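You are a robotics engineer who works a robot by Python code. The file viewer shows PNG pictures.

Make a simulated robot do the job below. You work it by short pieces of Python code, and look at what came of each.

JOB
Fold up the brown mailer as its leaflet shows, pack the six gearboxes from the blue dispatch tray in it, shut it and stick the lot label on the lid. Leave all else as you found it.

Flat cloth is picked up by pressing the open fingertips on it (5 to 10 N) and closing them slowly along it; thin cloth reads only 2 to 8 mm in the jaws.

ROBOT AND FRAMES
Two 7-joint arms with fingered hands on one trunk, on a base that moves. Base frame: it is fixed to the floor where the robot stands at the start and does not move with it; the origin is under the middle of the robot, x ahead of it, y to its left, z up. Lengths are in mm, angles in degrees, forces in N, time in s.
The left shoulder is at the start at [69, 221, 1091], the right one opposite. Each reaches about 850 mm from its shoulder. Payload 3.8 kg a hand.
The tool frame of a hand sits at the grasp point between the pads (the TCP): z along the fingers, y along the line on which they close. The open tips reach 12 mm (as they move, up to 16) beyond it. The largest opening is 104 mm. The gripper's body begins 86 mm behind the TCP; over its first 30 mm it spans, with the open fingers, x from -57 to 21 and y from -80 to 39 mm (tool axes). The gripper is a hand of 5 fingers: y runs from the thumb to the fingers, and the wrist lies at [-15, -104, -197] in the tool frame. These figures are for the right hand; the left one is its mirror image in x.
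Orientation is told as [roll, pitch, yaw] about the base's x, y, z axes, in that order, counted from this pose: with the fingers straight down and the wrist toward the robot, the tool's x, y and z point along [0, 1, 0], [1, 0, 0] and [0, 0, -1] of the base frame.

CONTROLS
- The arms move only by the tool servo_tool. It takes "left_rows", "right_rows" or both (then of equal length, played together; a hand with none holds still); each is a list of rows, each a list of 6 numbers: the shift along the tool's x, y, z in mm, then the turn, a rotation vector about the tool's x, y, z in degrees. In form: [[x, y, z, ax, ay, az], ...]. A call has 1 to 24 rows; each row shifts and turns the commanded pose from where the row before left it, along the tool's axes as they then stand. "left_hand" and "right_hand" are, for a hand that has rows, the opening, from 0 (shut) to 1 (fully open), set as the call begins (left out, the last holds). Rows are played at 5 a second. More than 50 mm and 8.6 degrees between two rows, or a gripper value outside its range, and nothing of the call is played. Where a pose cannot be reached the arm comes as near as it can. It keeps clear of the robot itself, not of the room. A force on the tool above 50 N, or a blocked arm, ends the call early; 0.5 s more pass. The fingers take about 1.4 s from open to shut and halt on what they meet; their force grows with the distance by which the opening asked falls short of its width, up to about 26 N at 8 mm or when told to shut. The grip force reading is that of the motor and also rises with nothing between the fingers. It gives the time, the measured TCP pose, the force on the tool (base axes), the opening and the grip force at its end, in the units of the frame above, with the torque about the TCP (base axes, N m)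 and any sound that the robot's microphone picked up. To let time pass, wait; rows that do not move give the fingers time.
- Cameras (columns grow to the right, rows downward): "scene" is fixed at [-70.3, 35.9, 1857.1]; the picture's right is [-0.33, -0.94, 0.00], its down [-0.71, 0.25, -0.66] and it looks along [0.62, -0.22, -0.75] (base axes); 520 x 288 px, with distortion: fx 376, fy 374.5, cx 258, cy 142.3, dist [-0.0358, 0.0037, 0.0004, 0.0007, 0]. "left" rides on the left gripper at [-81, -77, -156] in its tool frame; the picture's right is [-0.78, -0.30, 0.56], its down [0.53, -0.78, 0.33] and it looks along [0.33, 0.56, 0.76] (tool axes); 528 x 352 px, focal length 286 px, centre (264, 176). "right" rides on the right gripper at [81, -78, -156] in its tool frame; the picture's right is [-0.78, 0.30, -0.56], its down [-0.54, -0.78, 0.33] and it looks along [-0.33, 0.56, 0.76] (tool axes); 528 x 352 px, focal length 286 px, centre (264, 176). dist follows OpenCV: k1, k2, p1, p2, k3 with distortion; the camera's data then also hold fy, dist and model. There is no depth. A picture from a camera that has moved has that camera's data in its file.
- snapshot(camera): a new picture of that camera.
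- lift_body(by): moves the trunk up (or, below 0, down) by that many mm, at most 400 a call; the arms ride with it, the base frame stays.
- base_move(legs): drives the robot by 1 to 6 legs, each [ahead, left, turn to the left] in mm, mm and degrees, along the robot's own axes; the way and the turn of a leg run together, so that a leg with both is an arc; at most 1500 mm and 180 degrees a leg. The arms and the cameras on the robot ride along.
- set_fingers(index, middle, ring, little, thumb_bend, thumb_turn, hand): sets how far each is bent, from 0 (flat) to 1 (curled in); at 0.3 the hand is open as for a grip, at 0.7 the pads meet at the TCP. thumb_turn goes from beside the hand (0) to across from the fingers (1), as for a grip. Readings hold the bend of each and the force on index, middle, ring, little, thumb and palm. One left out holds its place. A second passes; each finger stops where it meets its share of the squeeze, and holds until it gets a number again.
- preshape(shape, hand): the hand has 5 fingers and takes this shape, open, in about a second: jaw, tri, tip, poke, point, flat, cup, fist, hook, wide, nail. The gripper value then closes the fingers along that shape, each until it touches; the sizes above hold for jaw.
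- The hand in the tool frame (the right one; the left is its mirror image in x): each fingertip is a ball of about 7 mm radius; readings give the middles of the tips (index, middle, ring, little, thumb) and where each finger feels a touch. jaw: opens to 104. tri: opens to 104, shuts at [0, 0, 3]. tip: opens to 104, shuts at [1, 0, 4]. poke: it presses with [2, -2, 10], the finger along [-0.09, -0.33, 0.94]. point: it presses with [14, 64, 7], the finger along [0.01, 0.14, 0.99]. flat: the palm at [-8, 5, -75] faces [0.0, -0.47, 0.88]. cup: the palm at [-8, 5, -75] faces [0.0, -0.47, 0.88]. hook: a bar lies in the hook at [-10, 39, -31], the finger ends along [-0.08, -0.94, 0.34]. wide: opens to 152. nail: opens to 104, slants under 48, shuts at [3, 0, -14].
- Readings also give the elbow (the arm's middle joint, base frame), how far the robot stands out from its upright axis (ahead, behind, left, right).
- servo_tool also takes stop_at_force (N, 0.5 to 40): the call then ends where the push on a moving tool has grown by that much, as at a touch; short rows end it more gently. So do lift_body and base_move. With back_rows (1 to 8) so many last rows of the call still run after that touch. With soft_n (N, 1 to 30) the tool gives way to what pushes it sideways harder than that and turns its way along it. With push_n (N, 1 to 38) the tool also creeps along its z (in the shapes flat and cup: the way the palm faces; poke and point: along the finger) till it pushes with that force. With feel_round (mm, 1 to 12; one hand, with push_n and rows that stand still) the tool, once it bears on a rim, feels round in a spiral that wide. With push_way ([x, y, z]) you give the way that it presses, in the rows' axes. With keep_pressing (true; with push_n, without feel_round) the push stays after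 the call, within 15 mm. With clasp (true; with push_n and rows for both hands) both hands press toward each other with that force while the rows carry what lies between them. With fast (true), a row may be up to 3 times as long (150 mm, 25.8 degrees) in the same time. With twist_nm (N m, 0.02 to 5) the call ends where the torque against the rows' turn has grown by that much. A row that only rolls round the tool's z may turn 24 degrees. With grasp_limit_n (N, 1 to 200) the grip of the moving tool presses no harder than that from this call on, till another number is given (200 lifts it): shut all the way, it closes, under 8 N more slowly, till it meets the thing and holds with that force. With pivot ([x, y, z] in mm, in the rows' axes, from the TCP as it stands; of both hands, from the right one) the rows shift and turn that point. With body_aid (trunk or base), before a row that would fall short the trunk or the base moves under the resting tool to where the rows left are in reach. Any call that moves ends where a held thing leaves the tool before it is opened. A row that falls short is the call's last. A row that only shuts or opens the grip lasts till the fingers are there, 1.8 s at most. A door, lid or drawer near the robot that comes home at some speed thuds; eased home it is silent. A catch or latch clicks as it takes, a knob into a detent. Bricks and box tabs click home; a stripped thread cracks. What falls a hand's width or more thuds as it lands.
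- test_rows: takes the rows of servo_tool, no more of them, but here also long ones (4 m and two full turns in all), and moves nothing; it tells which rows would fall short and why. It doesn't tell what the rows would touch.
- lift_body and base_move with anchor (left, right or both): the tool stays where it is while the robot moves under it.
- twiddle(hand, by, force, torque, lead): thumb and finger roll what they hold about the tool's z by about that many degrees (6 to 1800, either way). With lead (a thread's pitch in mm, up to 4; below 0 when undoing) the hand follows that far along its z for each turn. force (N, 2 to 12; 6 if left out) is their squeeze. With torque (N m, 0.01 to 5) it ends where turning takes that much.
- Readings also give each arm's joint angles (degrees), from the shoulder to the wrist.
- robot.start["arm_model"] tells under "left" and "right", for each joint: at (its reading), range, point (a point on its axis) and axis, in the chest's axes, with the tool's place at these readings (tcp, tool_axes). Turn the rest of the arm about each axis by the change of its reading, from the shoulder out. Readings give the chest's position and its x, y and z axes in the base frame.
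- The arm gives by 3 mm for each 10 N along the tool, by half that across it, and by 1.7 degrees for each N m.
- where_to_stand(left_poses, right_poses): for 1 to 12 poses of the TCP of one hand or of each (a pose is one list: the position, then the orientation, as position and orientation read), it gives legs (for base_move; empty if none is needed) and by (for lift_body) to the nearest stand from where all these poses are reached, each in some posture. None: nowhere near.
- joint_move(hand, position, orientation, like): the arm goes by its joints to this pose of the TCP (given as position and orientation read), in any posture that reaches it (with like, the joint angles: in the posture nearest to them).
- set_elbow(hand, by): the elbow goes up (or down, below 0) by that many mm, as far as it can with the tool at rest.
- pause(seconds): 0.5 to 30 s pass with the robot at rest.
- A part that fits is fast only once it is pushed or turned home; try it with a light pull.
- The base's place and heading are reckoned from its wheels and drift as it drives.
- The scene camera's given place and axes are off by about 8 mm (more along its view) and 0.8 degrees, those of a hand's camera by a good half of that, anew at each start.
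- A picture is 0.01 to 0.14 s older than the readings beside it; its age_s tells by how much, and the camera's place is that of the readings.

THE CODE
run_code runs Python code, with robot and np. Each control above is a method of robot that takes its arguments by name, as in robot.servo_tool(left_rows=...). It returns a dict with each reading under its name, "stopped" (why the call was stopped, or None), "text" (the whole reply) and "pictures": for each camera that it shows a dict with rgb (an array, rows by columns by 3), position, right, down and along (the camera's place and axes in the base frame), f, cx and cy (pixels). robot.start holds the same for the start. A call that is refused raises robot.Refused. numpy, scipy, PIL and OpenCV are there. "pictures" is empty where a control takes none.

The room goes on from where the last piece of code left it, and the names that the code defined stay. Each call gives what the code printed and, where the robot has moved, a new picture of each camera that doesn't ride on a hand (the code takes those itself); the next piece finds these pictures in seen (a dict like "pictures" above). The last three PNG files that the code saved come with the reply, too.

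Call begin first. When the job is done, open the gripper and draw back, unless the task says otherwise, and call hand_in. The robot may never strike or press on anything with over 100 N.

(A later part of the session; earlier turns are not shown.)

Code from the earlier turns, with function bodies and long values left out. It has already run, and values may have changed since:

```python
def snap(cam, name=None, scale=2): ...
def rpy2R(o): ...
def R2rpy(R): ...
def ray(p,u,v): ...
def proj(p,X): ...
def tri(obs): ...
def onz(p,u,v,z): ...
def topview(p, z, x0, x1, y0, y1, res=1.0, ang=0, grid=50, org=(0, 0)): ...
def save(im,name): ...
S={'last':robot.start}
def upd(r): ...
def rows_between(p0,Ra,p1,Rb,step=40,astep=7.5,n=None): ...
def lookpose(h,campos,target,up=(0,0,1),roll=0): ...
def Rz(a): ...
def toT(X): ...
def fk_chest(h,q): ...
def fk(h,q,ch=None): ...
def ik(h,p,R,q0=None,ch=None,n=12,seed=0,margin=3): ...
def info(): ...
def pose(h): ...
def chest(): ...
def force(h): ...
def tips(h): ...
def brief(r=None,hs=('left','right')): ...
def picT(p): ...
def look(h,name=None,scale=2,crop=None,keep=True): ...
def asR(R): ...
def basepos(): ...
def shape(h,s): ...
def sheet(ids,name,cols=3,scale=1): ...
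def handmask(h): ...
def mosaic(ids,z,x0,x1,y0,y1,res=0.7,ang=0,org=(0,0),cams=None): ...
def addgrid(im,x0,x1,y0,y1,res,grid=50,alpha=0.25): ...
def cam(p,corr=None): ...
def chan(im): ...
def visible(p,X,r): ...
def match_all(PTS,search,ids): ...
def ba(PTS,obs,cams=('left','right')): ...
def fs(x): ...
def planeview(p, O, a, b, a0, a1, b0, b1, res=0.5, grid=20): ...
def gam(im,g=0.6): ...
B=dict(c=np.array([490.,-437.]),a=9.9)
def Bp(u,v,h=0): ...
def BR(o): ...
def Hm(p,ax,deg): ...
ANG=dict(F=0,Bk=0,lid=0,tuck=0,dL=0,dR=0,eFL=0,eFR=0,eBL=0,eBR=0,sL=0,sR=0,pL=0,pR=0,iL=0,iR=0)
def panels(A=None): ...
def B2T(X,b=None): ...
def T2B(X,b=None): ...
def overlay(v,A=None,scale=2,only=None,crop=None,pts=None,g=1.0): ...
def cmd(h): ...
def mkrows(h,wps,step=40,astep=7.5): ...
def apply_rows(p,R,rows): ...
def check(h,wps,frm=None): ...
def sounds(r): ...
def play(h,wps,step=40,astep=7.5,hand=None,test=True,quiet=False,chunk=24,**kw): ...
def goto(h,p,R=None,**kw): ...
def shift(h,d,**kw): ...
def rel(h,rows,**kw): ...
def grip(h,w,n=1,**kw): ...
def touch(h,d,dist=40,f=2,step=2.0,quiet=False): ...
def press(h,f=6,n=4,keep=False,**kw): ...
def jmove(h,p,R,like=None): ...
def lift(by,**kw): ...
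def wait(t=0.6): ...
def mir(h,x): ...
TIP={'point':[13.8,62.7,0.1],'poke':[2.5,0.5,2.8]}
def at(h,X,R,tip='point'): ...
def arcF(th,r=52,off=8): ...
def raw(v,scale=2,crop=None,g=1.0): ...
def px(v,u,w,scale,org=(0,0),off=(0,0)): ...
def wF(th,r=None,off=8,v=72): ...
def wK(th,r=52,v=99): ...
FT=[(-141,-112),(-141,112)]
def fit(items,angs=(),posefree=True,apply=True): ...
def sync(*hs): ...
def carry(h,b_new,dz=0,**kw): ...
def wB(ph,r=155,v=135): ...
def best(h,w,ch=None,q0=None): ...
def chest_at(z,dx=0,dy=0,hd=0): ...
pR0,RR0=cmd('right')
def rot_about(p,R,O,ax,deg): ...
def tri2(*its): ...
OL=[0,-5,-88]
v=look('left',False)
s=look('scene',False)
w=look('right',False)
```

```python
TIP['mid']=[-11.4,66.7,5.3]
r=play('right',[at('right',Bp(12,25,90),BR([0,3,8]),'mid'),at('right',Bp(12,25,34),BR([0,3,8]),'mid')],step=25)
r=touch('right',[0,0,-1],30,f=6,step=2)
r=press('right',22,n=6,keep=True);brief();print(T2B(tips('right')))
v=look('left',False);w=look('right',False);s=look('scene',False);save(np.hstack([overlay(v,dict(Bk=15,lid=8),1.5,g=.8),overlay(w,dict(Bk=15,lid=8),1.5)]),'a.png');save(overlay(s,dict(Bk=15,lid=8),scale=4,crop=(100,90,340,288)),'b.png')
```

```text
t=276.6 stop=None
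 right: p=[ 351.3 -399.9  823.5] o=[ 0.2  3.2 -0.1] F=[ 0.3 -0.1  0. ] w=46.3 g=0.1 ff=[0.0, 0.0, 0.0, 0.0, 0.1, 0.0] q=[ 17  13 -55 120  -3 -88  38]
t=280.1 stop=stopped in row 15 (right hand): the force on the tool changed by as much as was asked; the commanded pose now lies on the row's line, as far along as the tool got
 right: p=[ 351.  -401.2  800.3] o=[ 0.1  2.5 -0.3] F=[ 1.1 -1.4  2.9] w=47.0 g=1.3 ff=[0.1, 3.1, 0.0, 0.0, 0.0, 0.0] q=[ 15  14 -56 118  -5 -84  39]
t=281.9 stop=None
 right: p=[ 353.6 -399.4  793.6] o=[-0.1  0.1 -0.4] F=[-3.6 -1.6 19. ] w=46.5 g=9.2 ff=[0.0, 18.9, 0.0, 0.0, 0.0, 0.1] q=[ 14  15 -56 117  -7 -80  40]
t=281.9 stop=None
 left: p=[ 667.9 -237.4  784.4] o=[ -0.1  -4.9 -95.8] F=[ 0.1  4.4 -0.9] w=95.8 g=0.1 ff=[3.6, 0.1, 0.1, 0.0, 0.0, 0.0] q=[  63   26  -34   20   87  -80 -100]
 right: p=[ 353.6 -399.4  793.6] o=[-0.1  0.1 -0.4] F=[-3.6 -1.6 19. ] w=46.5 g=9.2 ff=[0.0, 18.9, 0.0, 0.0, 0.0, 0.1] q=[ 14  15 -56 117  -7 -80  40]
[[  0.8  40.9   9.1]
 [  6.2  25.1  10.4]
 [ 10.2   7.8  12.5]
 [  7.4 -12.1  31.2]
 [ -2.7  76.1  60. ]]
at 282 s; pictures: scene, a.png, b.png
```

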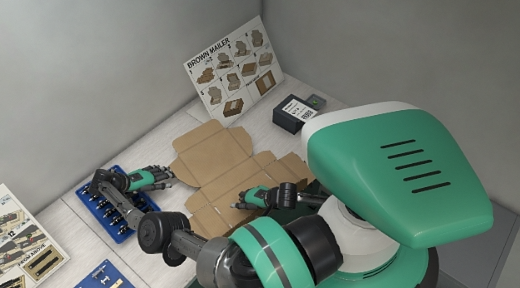

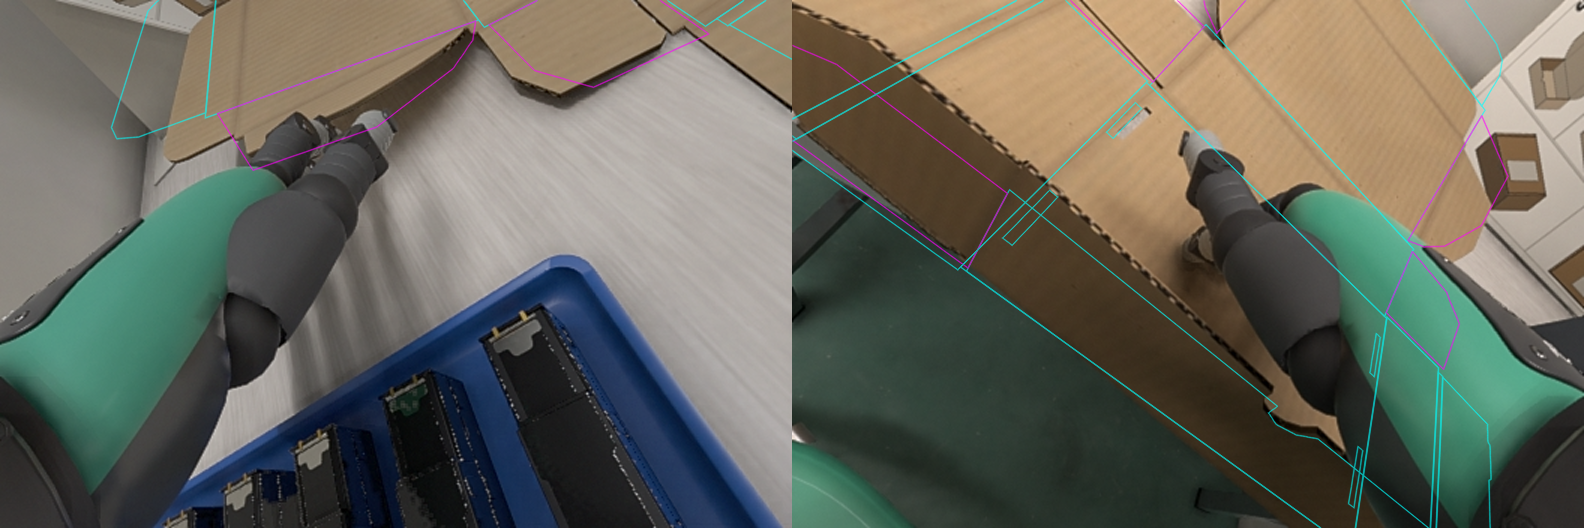

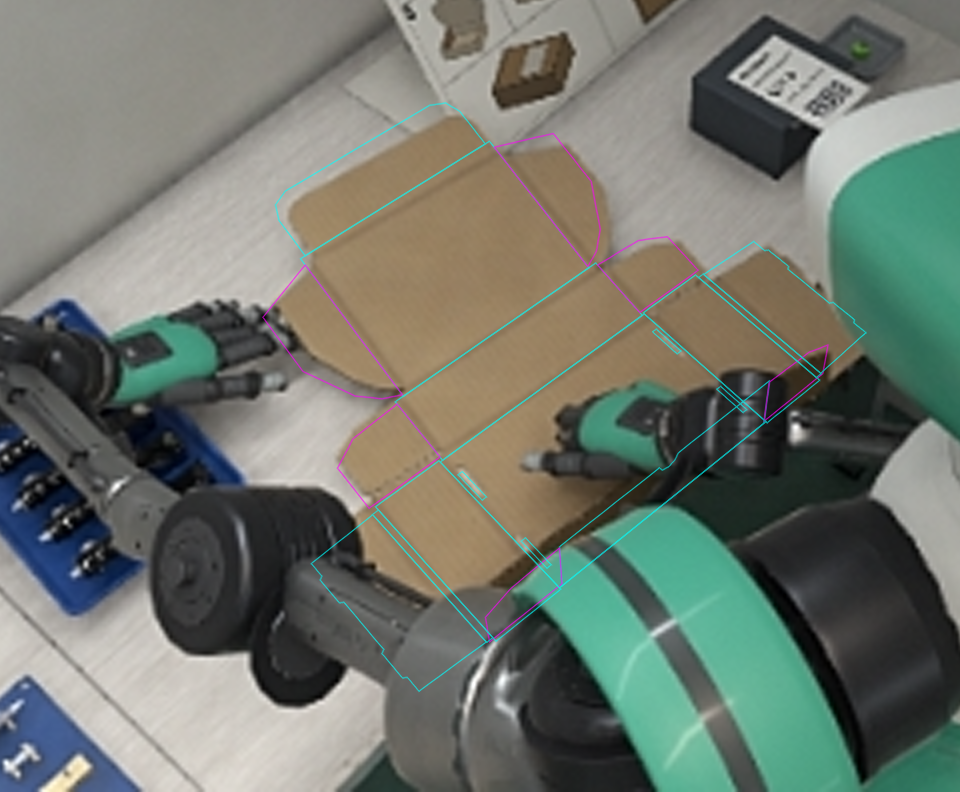

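```python
ANG.update(Bk=10,lid=3,dL=15)
o2=(792,0)
fit([(px(w,1133,123,1.5,off=o2),'base',(41,109)),(px(w,1272,386,1.5,off=o2),'F',(-141,10)),(px(w,1000,130,1.5,off=o2),'F',FT),(px(w,1160,88,1.5,off=o2),'base',(78,114)),(px(v,556,97,1.5),'eBL',(123,185)),(px(v,665,33,1.5),'eBL',(80,185)),(px(v,472,30,1.5),'Bk',(141.5,108)),(px(v,237,137,1.5),'lid',(291,104)),(px(v,252,168,1.5),'dL',(265,160)),(px(w,1484,240,1.5,off=o2),'tuck',(340,-96)) ][:-1],['F','Bk','lid','dL'])
save(np.hstack([overlay(v,None,1.5,g=.8,pts=tips('left')),overlay(w,None,1.5)]),'a.png');print(T2B(tips('left')));print(panels()[0]['dL'])
```

```text
fit {'c': array([ 398.5, -434.9]), 'a': -12.489468463996488} {'F': 97.0, 'Bk': 9.1, 'lid': 5.0, 'dL': 13.8} res [1.7 0.5 0.6 1.2 0.8 6.8 1.6 0.3 2.3]
[[219.4 158.6  38.2]
 [242.4 151.   29.8]
 [262.8 161.4  36.1]
 [283.4 186.   45.6]
 [185.5 194.8  55.8]]
[[142.1 104.   11.4]
 [148.  119.5  16.8]
 [161.6 136.   24.4]
 [201.  158.4  39.9]
 [257.3 158.4  54. ]
 [278.9 104.   45.6]]
at 282 s; pictures: a.png
```

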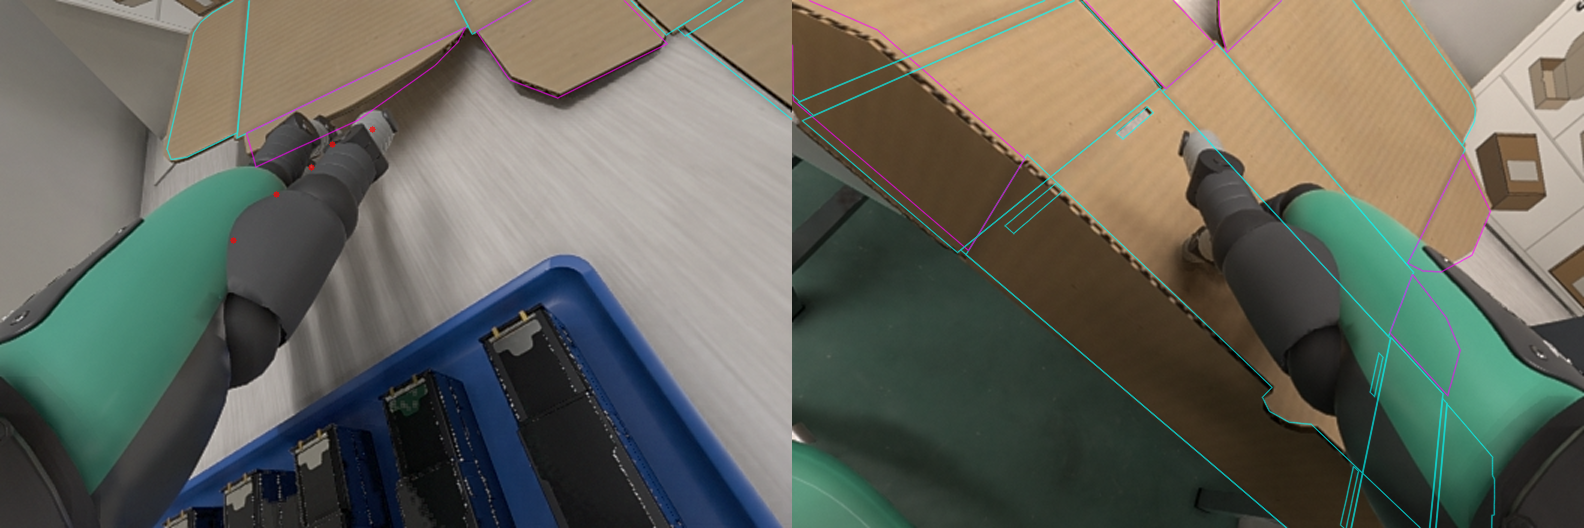

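```python
save(raw(v,6,crop=(130,10,340,140),g=.6),'a.png');save(raw(s,10,crop=(140,150,220,210),g=.8),'b.png');print(S['last']['left_touch'],S['last']['left_fingertips'])
p,R=pose('left');print(T2B(p+R@np.array(S['last']['left_touch'][0])))
```

```text
[[-13.8, 95.9, -38.5], None, None, None, None] [[-11.7, 94.4, -26.5], [10.2, 103.9, -17.3], [31.7, 96.5, -24.3], [55.0, 75.3, -35.7], [-41.2, 56.1, -47.4]]
[217.4 157.9  50.3]
at 282 s; pictures: a.png, b.png
```

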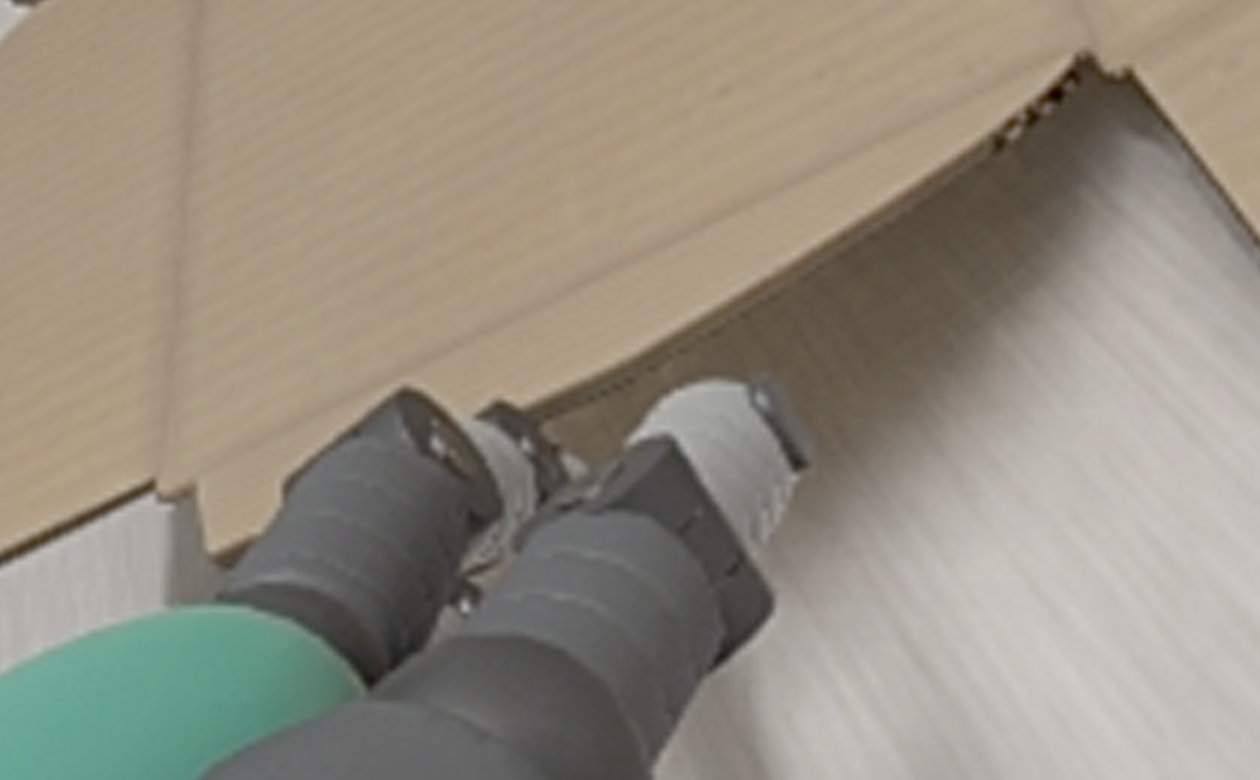

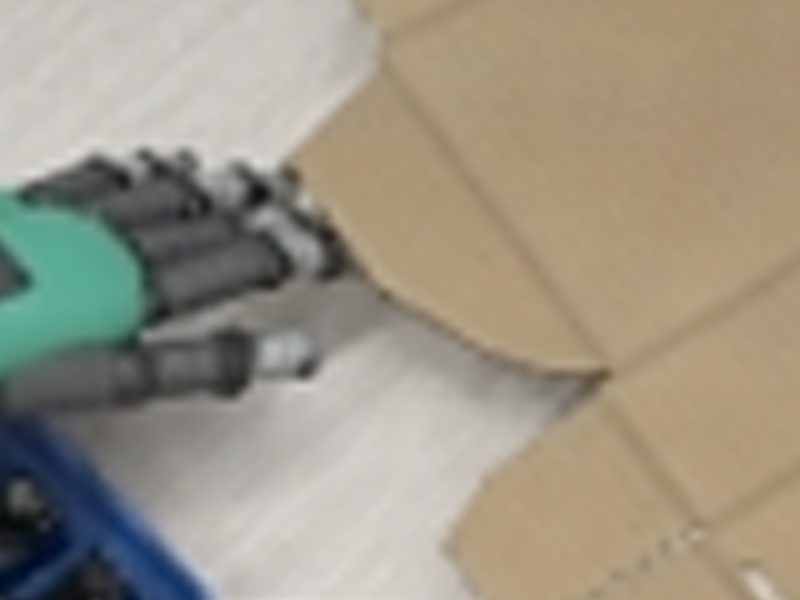

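```python
def bshift(h,d,**kw): return shift(h,Rz(B['a'])@np.array(d,float),**kw)
def state(h):
    r=S['last'];p,R=pose(h)
    print('  F',Rz(B['a']).T@force(h),'ff',r[h+'_finger forces'],'touch',[None if t is None else T2B(p+R@np.array(t)).round(0).tolist() for t in r.get(h+'_touch',[])],'tips',T2B(tips(h))[[0,1,4]].round(0).tolist())
for d in ([0,0,-5],[0,-5,-4],[0,-5,-3],[0,-5,-2],[0,-5,0]):
    r=bshift('left',d,quiet=True,test=False,stop_at_force=4);state('left')
v=look('left',False);save(overlay(v,None,2,g=.7),'a.png');brief()
```

```text
F [ 0.6  1.  -0.4] ff [1.5, 0.1, 0.0, 0.0, 0.1, 0.0] touch [[218.0, 160.0, 46.0], None, None, None, None] tips [[220.0, 156.0, 34.0], [243.0, 150.0, 26.0], [186.0, 194.0, 51.0]]
  F [ 0.5  2.8 -1. ] ff [2.3, 0.0, 0.0, 0.0, 0.0, 0.0] touch [[219.0, 161.0, 44.0], None, None, None, None] tips [[220.0, 155.0, 28.0], [243.0, 148.0, 21.0], [186.0, 191.0, 47.0]]
  F [ 1.4  1.4 -0.7] ff [1.4, 0.0, 0.0, 0.0, 0.1, 0.0] touch [[216.0, 160.0, 47.0], None, None, None, None] tips [[219.0, 145.0, 28.0], [242.0, 140.0, 18.0], [185.0, 184.0, 44.0]]
  F [ 1.5  0.9 -1. ] ff [0.8, 0.0, 0.1, 0.0, 0.0, 0.1] touch [[216.0, 161.0, 43.0], None, None, None, None] tips [[219.0, 141.0, 22.0], [243.0, 135.0, 18.0], [186.0, 179.0, 44.0]]
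  F [-0.5  1.7 -0.9] ff [2.1, 0.0, 0.0, 0.0, 0.1, 0.0] touch [[217.0, 160.0, 44.0], None, None, None, None] tips [[221.0, 137.0, 21.0], [243.0, 131.0, 15.0], [186.0, 175.0, 41.0]]
t=286.6 stop=None
 left: p=[ 664.6 -256.6  769.8] o=[ -0.1  -4.9 -95.9] F=[-0.1  1.7 -0.9] w=0.0 g=0.0 ff=[2.1, 0.0, 0.0, 0.0, 0.1, 0.0] q=[  64   23  -34   17   85  -78 -101]
 right: p=[ 351.8 -398.6  789.1] o=[ 0.2 -0.2 -0.2] F=[-4.4 -0.7 21.4] w=45.8 g=10.2 ff=[10.3, 10.3, 0.5, 0.0, 0.0, 0.0] q=[ 14  16 -56 117  -7 -79  40]
at 287 s; pictures: scene, a.png
```

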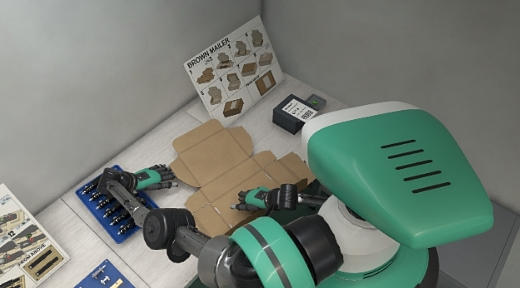

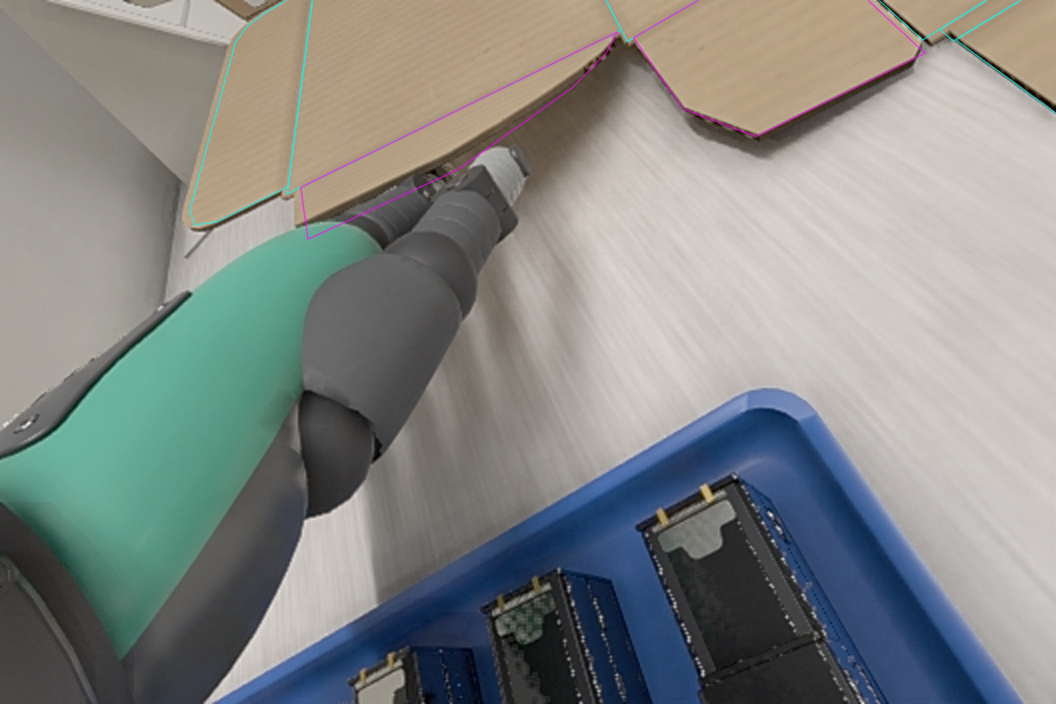

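```python
OL=[0,-5,-84]
def wB(ph,r=150,v=130,o=None):
    t=np.radians(ph);return at('left',Bp(76.5+r*np.cos(t),v,r*np.sin(t)),BR(o or OL),'flat')
print(check('left',[wB(t) for t in range(15,131,10)]))
for ph,vv in ((14,136),(22,134),(30,132),(40,130),(50,130),(60,130)):
    r=play('left',[wB(ph,v=vv)],quiet=True,stop_at_force=5,test=False);state('left')
    if r['stopped']:break
v=look('left',False);w=look('right',False);s=look('scene',False);A=dict(Bk=45,lid=15,dL=25)
save(np.hstack([overlay(v,A,1.5,g=.8),overlay(w,A,1.5)]),'a.png');save(overlay(s,A,scale=4,crop=(100,70,340,268)),'b.png');brief()
```

```text
(True, 'every row is in reach\nleft fingertips at the last pose, as now bent (base frame): [[519.0, -46.0, 913.0], [540.0, -40.0, 898.0], [557.0, -23.0, 904.0], [568.0, 7.0, 914.0], [473.0, -16.0, 924.0]]')
  F [ 1.2  0.9 -1.5] ff [1.5, 0.0, 0.1, 0.0, 0.0, 0.0] touch [[218.0, 158.0, 71.0], None, None, None, None] tips [[224.0, 134.0, 41.0], [246.0, 130.0, 30.0], [189.0, 174.0, 56.0]]
  F [ 0.5 -0.2 -2.8] ff [1.7, 0.0, 0.1, 0.0, 0.0, 0.0] touch [[209.0, 154.0, 82.0], None, None, None, None] tips [[214.0, 133.0, 56.0], [237.0, 127.0, 50.0], [180.0, 171.0, 76.0]]
  F [ 0.4  1.4 -2.1] ff [2.8, 0.0, 0.0, 0.0, 0.0, 0.0] touch [[201.0, 134.0, 80.0], None, None, None, None] tips [[206.0, 135.0, 73.0], [229.0, 128.0, 68.0], [172.0, 173.0, 94.0]]
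  F [ 2.7  2.  -0.1] ff [3.4, 0.0, 0.0, 0.0, 0.0, 0.0] touch [[188.0, 127.0, 104.0], None, None, None, None] tips [[192.0, 130.0, 98.0], [214.0, 124.0, 89.0], [157.0, 169.0, 116.0]]
  F [ 1.   0.7 -1.1] ff [2.2, 0.0, 0.0, 0.1, 0.0, 0.1] touch [[169.0, 129.0, 119.0], None, None, None, None] tips [[174.0, 130.0, 113.0], [196.0, 121.0, 110.0], [140.0, 168.0, 134.0]]
  F [ 1.2  2.5 -1.5] ff [2.6, 0.0, 0.0, 0.0, 0.1, 0.0] touch [[148.0, 124.0, 140.0], None, None, None, None] tips [[152.0, 128.0, 133.0], [175.0, 122.0, 126.0], [118.0, 167.0, 149.0]]
t=296.6 stop=None
 left: p=[ 597.  -249.6  878.5] o=[  0.1  -4.5 -96.2] F=[ 1.7  2.2 -1.5] w=95.7 g=0.0 ff=[2.6, 0.0, 0.0, 0.0, 0.1, 0.0] q=[ 42  47 -28  77  92 -81 -68]
 right: p=[ 351.4 -398.9  787.3] o=[ 0.5 -0.4 -0.1] F=[-3.6  0.4 21.6] w=45.9 g=10.6 ff=[16.5, 5.0, 0.0, 0.0, 0.1, 0.0] q=[ 14  16 -56 117  -7 -79  40]
at 297 s; pictures: scene, a.png, b.png
```

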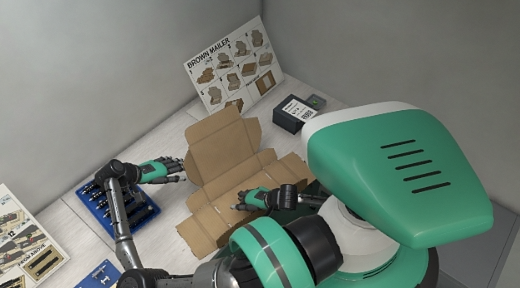

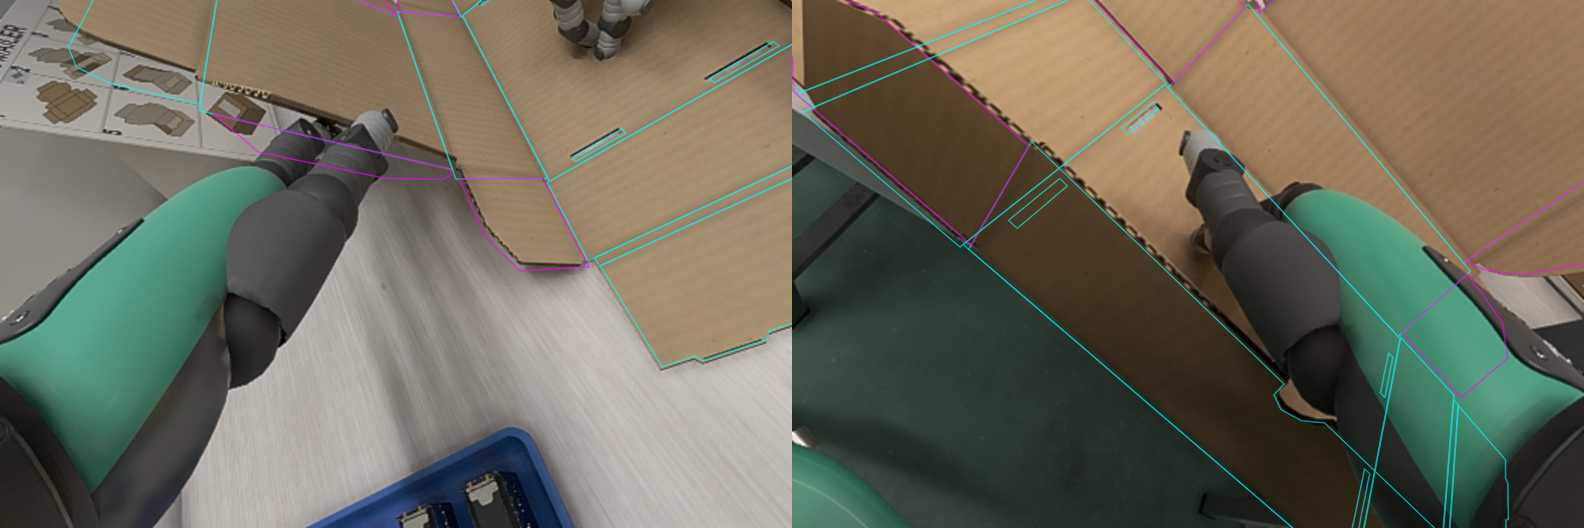

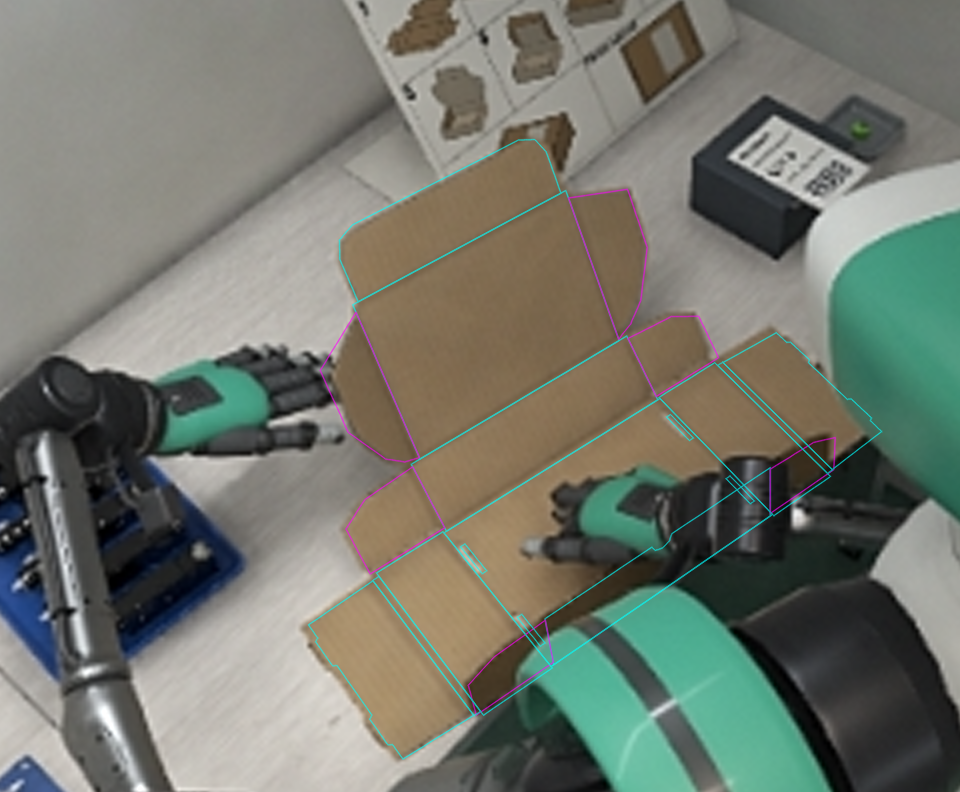

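```python
r=upd(robot.set_fingers(thumb_turn=1.0,thumb_bend=0.9,hand='left'));state('left');print(S['last']['left_fingertips'])
for ph,vv in ((55,122),(50,112),(47,102),(47,92)):
    r=play('left',[wB(ph,v=vv)],quiet=True,stop_at_force=5,test=False);state('left')
    if r['stopped']:break
v=look('left',False);s=look('scene',False);A=dict(Bk=43,lid=14,dL=20)
save(overlay(v,A,2,g=.8),'a.png');save(overlay(s,A,scale=4,crop=(100,70,340,268)),'b.png');brief()
```

```text
F [ 0.9  1.3 -1. ] ff [2.3, 0.0, 0.0, 0.0, 0.1, 0.0] touch [[147.0, 124.0, 138.0], None, None, None, None] tips [[153.0, 129.0, 134.0], [175.0, 122.0, 126.0], [102.0, 187.0, 144.0]]
[[-11.6, 97.1, -28.4], [10.3, 106.0, -20.0], [31.7, 96.5, -24.3], [55.0, 75.3, -35.7], [-55.3, 34.3, -43.6]]
  F [0.8 2.7 0.1] ff [2.0, 0.0, 0.0, 0.0, 0.0, 0.1] touch [[158.0, 115.0, 132.0], None, None, None, None] tips [[162.0, 120.0, 126.0], [186.0, 113.0, 119.0], [123.0, 185.0, 123.0]]
  F [1.6 1.2 0. ] ff [1.7, 0.0, 0.0, 0.0, 0.0, 0.1] touch [[166.0, 118.0, 136.0], None, None, None, None] tips [[173.0, 110.0, 120.0], [197.0, 104.0, 112.0], [133.0, 176.0, 116.0]]
  F [ 1.4  1.7 -0.9] ff [1.5, 0.0, 0.0, 0.0, 0.0, 0.1] touch [[173.0, 107.0, 130.0], None, None, None, None] tips [[179.0, 100.0, 114.0], [202.0, 94.0, 106.0], [139.0, 166.0, 109.0]]
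  F [ 1.2  1.6 -0.6] ff [1.8, 0.1, 0.0, 0.1, 0.1, 0.0] touch [[169.0, 118.0, 146.0], None, None, None, None] tips [[178.0, 90.0, 115.0], [202.0, 84.0, 107.0], [138.0, 156.0, 111.0]]
t=302.0 stop=None
 left: p=[ 614.9 -292.2  858.6] o=[  0.   -4.8 -96.3] F=[ 1.5  1.3 -0.6] w=61.8 g=0.5 ff=[1.8, 0.1, 0.0, 0.1, 0.1, 0.0] q=[ 48  38 -32  67  88 -79 -70]
 right: p=[ 351.2 -399.   787.3] o=[ 0.5 -0.4  0. ] F=[-4.7  0.7 21.5] w=46.0 g=10.2 ff=[15.7, 5.6, 0.0, 0.1, 0.0, 0.0] q=[ 14  16 -56 117  -7 -79  40]
at 302 s; pictures: scene, a.png, b.png
```

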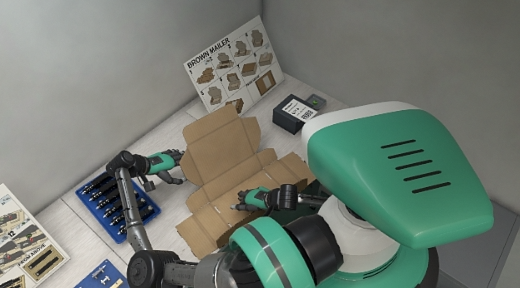

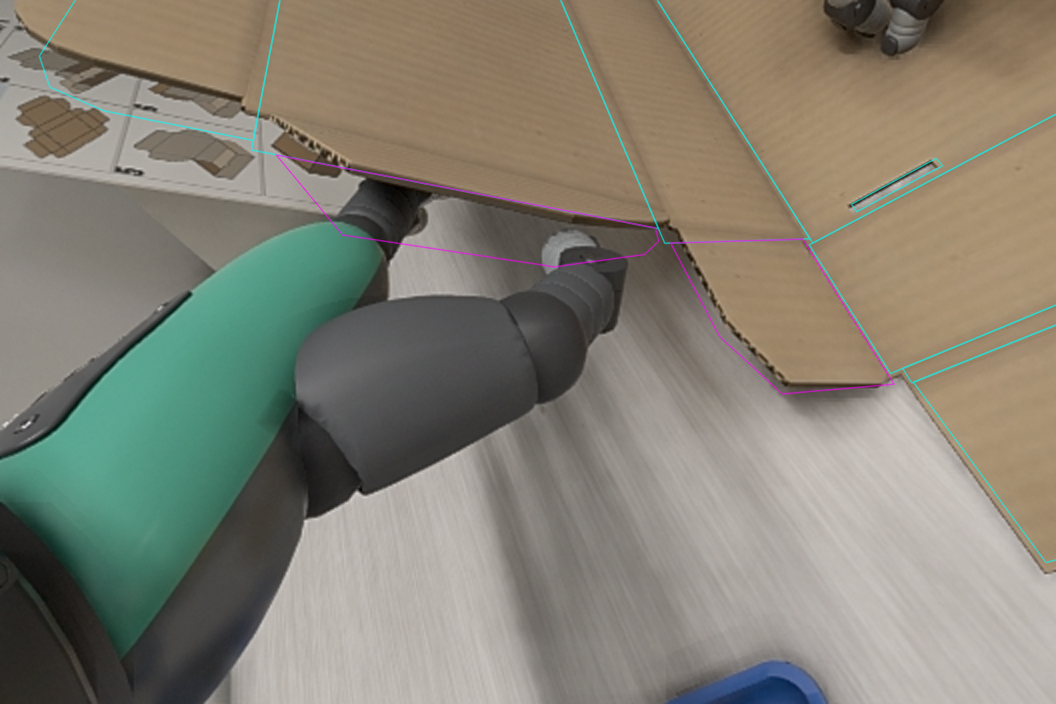

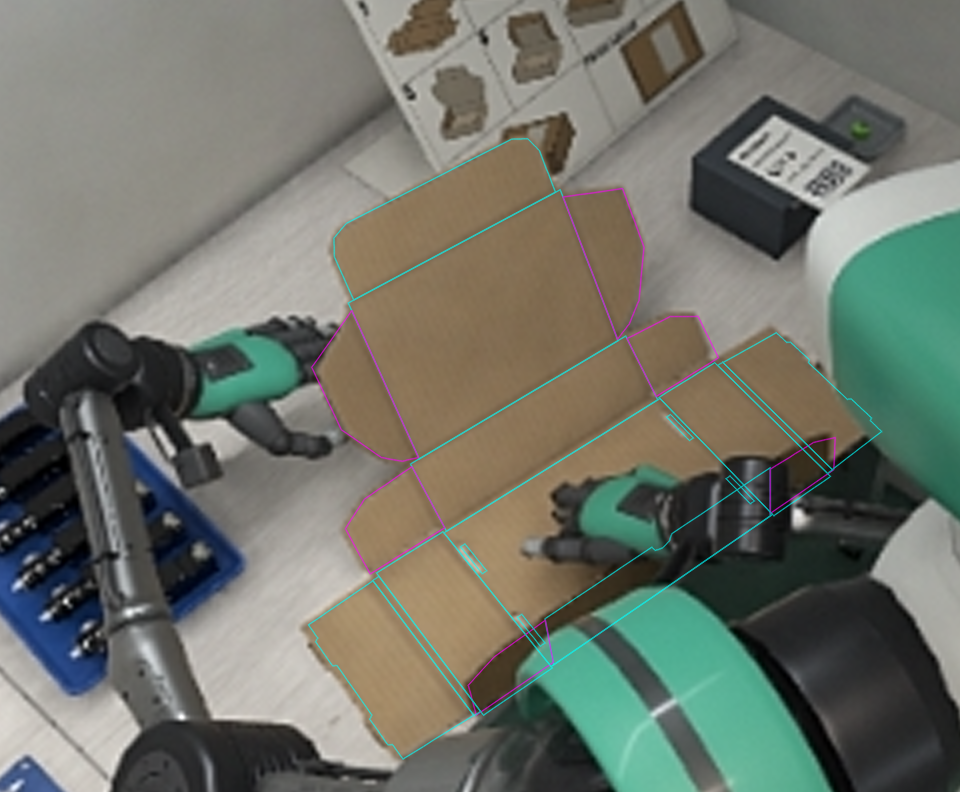

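```python
r=upd(robot.set_fingers(thumb_turn=1.0,thumb_bend=1.0,hand='left'));wait();print(S['last']['left_fingertips'],S['last']['left_bend'])
for ph in (56,66,76,86,96):
    r=play('left',[wB(ph,v=94,r=146)],quiet=True,stop_at_force=5,test=False);state('left')
    if r['stopped']:break
v=look('left',False);w=look('right',False);s=look('scene',False);A=dict(Bk=90,lid=15,dL=20)
save(np.hstack([overlay(v,A,1.5,g=.8),overlay(w,A,1.5)]),'a.png');save(overlay(s,A,scale=4,crop=(100,70,340,268)),'b.png');brief()
```

```text
[[-13.2, 99.6, -29.7], [10.3, 106.0, -20.0], [31.7, 96.5, -24.3], [55.0, 75.3, -35.7], [-37.6, 36.8, -45.2]] [0.0, 0.0, 0.0, 0.0, 0.97, 0.24]
  F [ 0.6  1.3 -1.6] ff [0.5, 0.0, 0.1, 0.0, 1.1, 0.1] touch [[149.0, 102.0, 144.0], None, None, None, [117.0, 151.0, 145.0]] tips [[157.0, 90.0, 126.0], [181.0, 85.0, 118.0], [128.0, 148.0, 141.0]]
  F [ 0.7  1.  -1.3] ff [1.0, 0.0, 0.0, 0.0, 1.5, 0.0] touch [[125.0, 103.0, 154.0], None, None, None, [93.0, 151.0, 155.0]] tips [[132.0, 91.0, 139.0], [157.0, 85.0, 130.0], [105.0, 149.0, 152.0]]
  F [ 1.5  0.7 -0.8] ff [0.5, 0.1, 0.0, 0.0, 1.1, 0.0] touch [[101.0, 103.0, 160.0], None, None, None, [74.0, 145.0, 163.0]] tips [[109.0, 90.0, 149.0], [134.0, 85.0, 139.0], [81.0, 149.0, 162.0]]
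  F [1.6 2.7 0.4] ff [0.5, 0.0, 0.1, 0.0, 1.3, 0.0] touch [[76.0, 102.0, 161.0], None, None, None, [49.0, 146.0, 166.0]] tips [[84.0, 91.0, 152.0], [109.0, 85.0, 143.0], [56.0, 149.0, 166.0]]
  F [ 1.1 -0.1 -0.1] ff [0.6, 0.0, 0.1, 0.0, 0.4, 0.0] touch [[55.0, 90.0, 152.0], None, None, None, [31.0, 142.0, 173.0]] tips [[62.0, 90.0, 153.0], [87.0, 85.0, 142.0], [38.0, 146.0, 171.0]]
t=312.3 stop=None
 left: p=[ 503.1 -266.   894.2] o=[  0.1  -4.8 -96.4] F=[ 1.1 -0.3 -0.1] w=49.0 g=0.5 ff=[0.6, 0.0, 0.1, 0.0, 0.4, 0.0] q=[ 26  58 -23 104  94 -72 -55]
 right: p=[ 351.3 -398.7  786.9] o=[ 0.4 -0.4 -0. ] F=[-5.8 -0.2 20.6] w=45.4 g=10.9 ff=[12.5, 8.8, 0.1, 0.0, 0.0, 0.1] q=[ 14  16 -56 117  -7 -78  40]
at 312 s; pictures: scene, a.png, b.png
```

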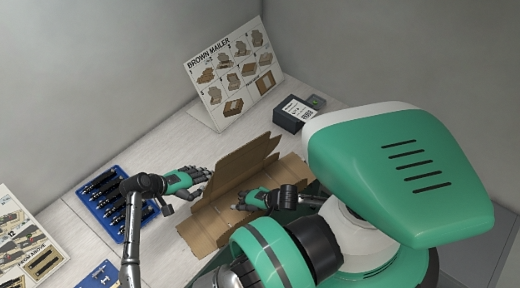

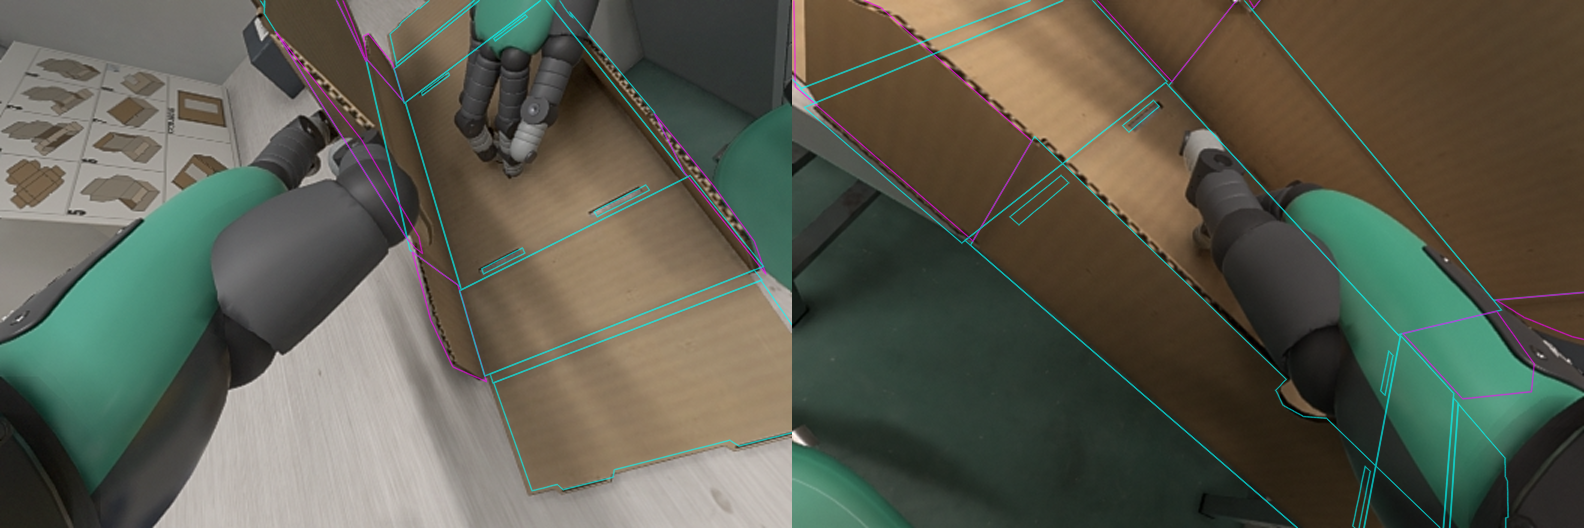

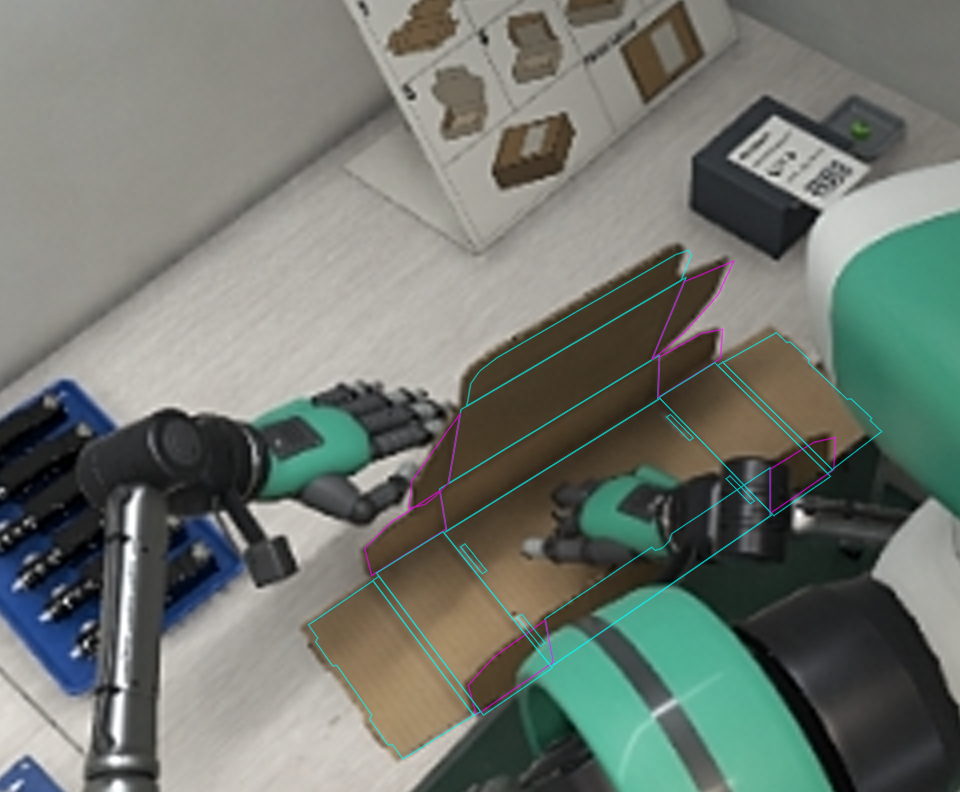

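```python
r=upd(robot.set_fingers(thumb_turn=0.0,thumb_bend=1.0,hand='left'));wait();print(S['last']['left_fingertips'],S['last']['left_bend']);state('left')
for ph,rr in ((98,130),(104,118),(110,116),(115,116)):
    r=play('left',[wB(ph,v=94,r=rr)],quiet=True,stop_at_force=5,test=False);state('left');print(S['last']['right_finger forces'],force('right'))
    if r['stopped']:break
v=look('left',False);w=look('right',False);s=look('scene',False);A=dict(Bk=113,lid=12,dL=30)
save(np.hstack([overlay(v,A,1.5,g=.7),overlay(w,A,1.5,g=.7)]),'a.png');save(overlay(s,A,scale=4,crop=(100,70,340,268)),'b.png');brief()
```

```text
[[-14.4, 99.8, -31.2], [10.3, 106.0, -20.0], [31.7, 96.5, -24.3], [55.0, 75.3, -35.7], [-57.2, 39.1, -48.7]] [0.0, 0.0, 0.0, 0.0, 0.93, 0.2]
  F [0.3 0.1 1.5] ff [0.0, 0.0, 0.1, 0.1, 0.9, 0.0] touch [None, None, None, None, [5.0, 138.0, 163.0]] tips [[61.0, 89.0, 151.0], [86.0, 85.0, 141.0], [12.0, 146.0, 163.0]]
  F [0.9 0.7 0.7] ff [0.0, 0.0, 0.0, 0.1, 0.9, 0.0] touch [None, None, None, None, [2.0, 141.0, 145.0]] tips [[58.0, 91.0, 136.0], [84.0, 86.0, 126.0], [10.0, 149.0, 145.0]]
[15.7, 5.5, 0.0, 0.0, 0.0, 0.0] [-4.4  0.3 20.6]
  F [0.9 1.7 0.3] ff [0.0, 0.0, 0.1, 0.0, 1.2, 0.0] touch [None, None, None, None, [-8.0, 144.0, 122.0]] tips [[47.0, 91.0, 121.0], [73.0, 86.0, 111.0], [-3.0, 149.0, 130.0]]
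[15.6, 5.3, 0.0, 0.0, 0.0, 0.1] [-4.7 -0.  20.8]
  F [1.1 0.2 0.5] ff [0.1, 0.0, 0.0, 0.0, 1.2, 0.0] touch [None, None, None, None, [-20.0, 144.0, 115.0]] tips [[35.0, 91.0, 116.0], [61.0, 86.0, 106.0], [-15.0, 149.0, 125.0]]
[15.5, 5.4, 0.0, 0.0, 0.0, 0.0] [-4.   1.4 21.9]
  F [1.4 0.3 0.6] ff [0.0, 0.0, 0.0, 0.0, 1.1, 0.0] touch [None, None, None, None, [-27.0, 144.0, 114.0]] tips [[27.0, 92.0, 114.0], [52.0, 87.0, 103.0], [-23.0, 150.0, 122.0]]
[15.4, 5.5, 0.0, 0.0, 0.1, 0.1] [-3.8  0.7 20. ]
t=318.7 stop=None
 left: p=[ 469.8 -256.8  855.3] o=[  0.1  -4.8 -96.4] F=[ 1.4 -0.   0.6] w=62.6 g=0.4 ff=[0.0, 0.0, 0.0, 0.0, 1.1, 0.0] q=[ 16  61 -22 108  94 -65 -57]
 right: p=[ 351.6 -398.6  786.8] o=[ 0.5 -0.4  0. ] F=[-3.8  0.7 20. ] w=45.6 g=10.7 ff=[15.4, 5.5, 0.0, 0.0, 0.1, 0.1] q=[ 14  16 -56 117  -7 -78  40]
at 319 s; pictures: scene, a.png, b.png
```

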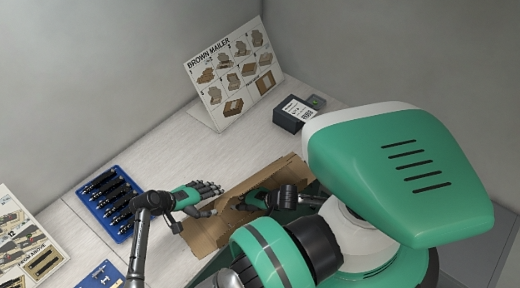

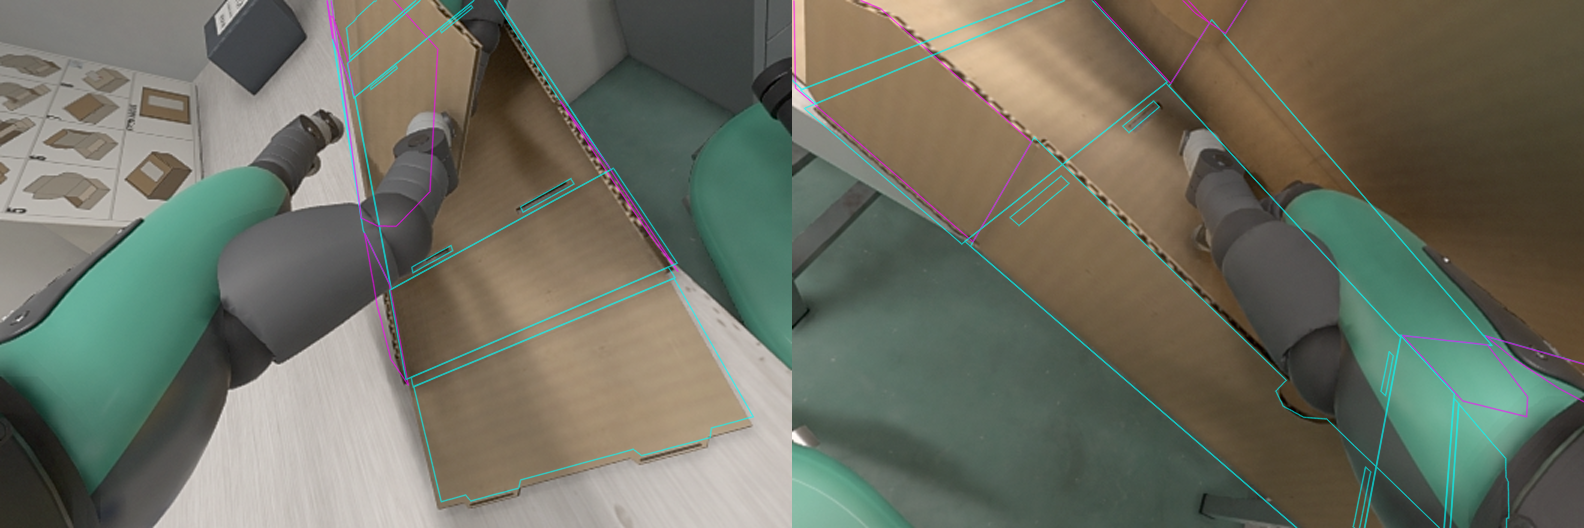

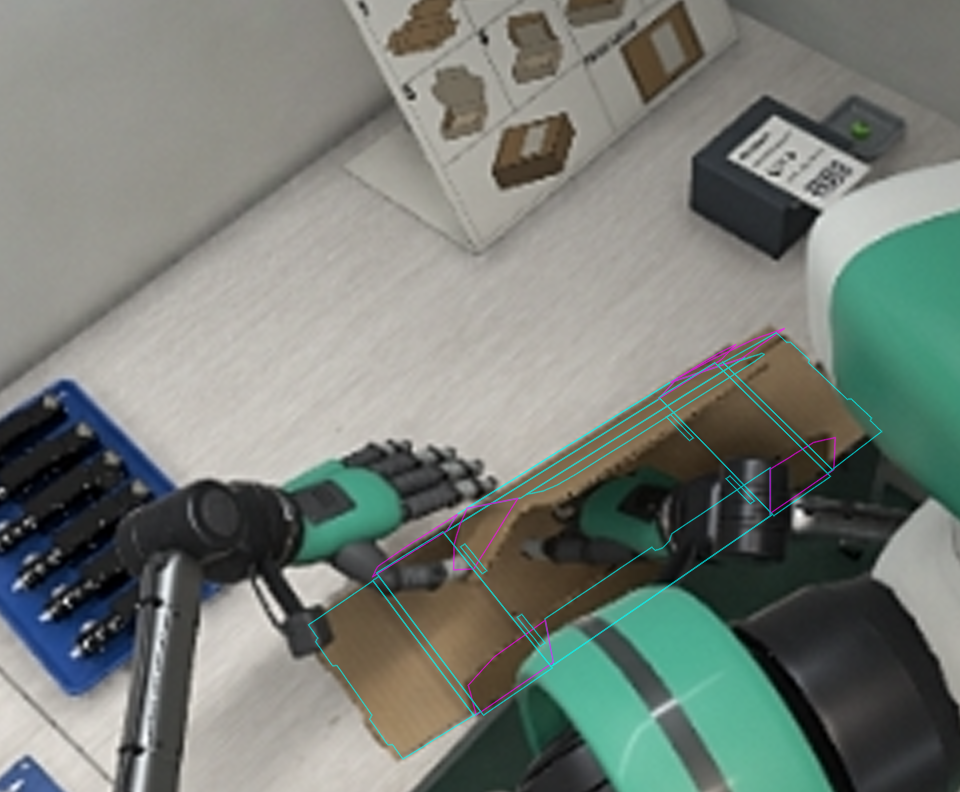

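```python
wait(2)
for ph,rr,vv in ((105,120,94),(92,130,100),(78,140,110),(65,150,130)):
    r=play('left',[wB(ph,v=vv,r=rr)],quiet=True,stop_at_force=5,test=False);state('left')
r=play('left',[at('left',Bp(140,210,150),BR(OL),'flat')],quiet=True)
shape('left','wide')
r=goto('left',Bp(60,300,150),BR([0,-10,-80]))
v=look('left',False);w=look('right',False);s=look('scene',False);A=dict(Bk=90,lid=3,dL=25)
save(np.hstack([overlay(v,A,1.5,g=.7),overlay(w,A,1.5,g=.7)]),'a.png');save(overlay(s,A,scale=4,crop=(100,70,340,268)),'b.png');brief()
```

```text
F [0.8 0.8 0.9] ff [0.1, 0.1, 0.1, 0.0, 0.9, 0.0] touch [None, None, None, None, [-14.0, 145.0, 125.0]] tips [[45.0, 90.0, 123.0], [70.0, 86.0, 113.0], [-9.0, 149.0, 132.0]]
  F [ 1.  -0.7  0.8] ff [0.0, 0.0, 0.0, 0.0, 0.6, 0.1] touch [None, None, None, None, [2.0, 152.0, 142.0]] tips [[71.0, 95.0, 139.0], [96.0, 90.0, 128.0], [9.0, 155.0, 150.0]]
  F [-0.3 -0.8  0. ] ff [0.0, 0.0, 0.1, 0.0, 0.1, 0.1] touch [] tips [[104.0, 105.0, 144.0], [129.0, 101.0, 134.0], [37.0, 164.0, 164.0]]
  F [-0.3 -0.6  0.4] ff [0.1, 0.1, 0.1, 0.0, 0.1, 0.0] touch [] tips [[138.0, 125.0, 143.0], [163.0, 120.0, 133.0], [71.0, 179.0, 170.0]]
t=331.4 stop=None
 left: p=[ 521.1 -155.2  931.4] o=[  0.   -9.8 -92.4] F=[1.  0.7 0.3] w=152.1 g=0.0 ff=[0.1, 0.1, 0.1, 0.0, 0.1, 0.0] q=[  7  72  -2  99 115 -72 -69]
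t=331.4 stop=None
 left: p=[ 521.1 -155.2  931.4] o=[  0.   -9.8 -92.4] F=[1.  0.7 0.3] w=152.1 g=0.0 ff=[0.1, 0.1, 0.1, 0.0, 0.1, 0.0] q=[  7  72  -2  99 115 -72 -69]
 right: p=[ 350.9 -397.5  786.6] o=[ 0.6 -0.1  0.2] F=[-3.8  1.3 21.9] w=45.8 g=11.3 ff=[17.0, 4.8, 0.0, 0.0, 0.1, 0.0] q=[ 14  16 -56 117  -7 -78  40]
at 331 s; pictures: scene, a.png, b.png
```

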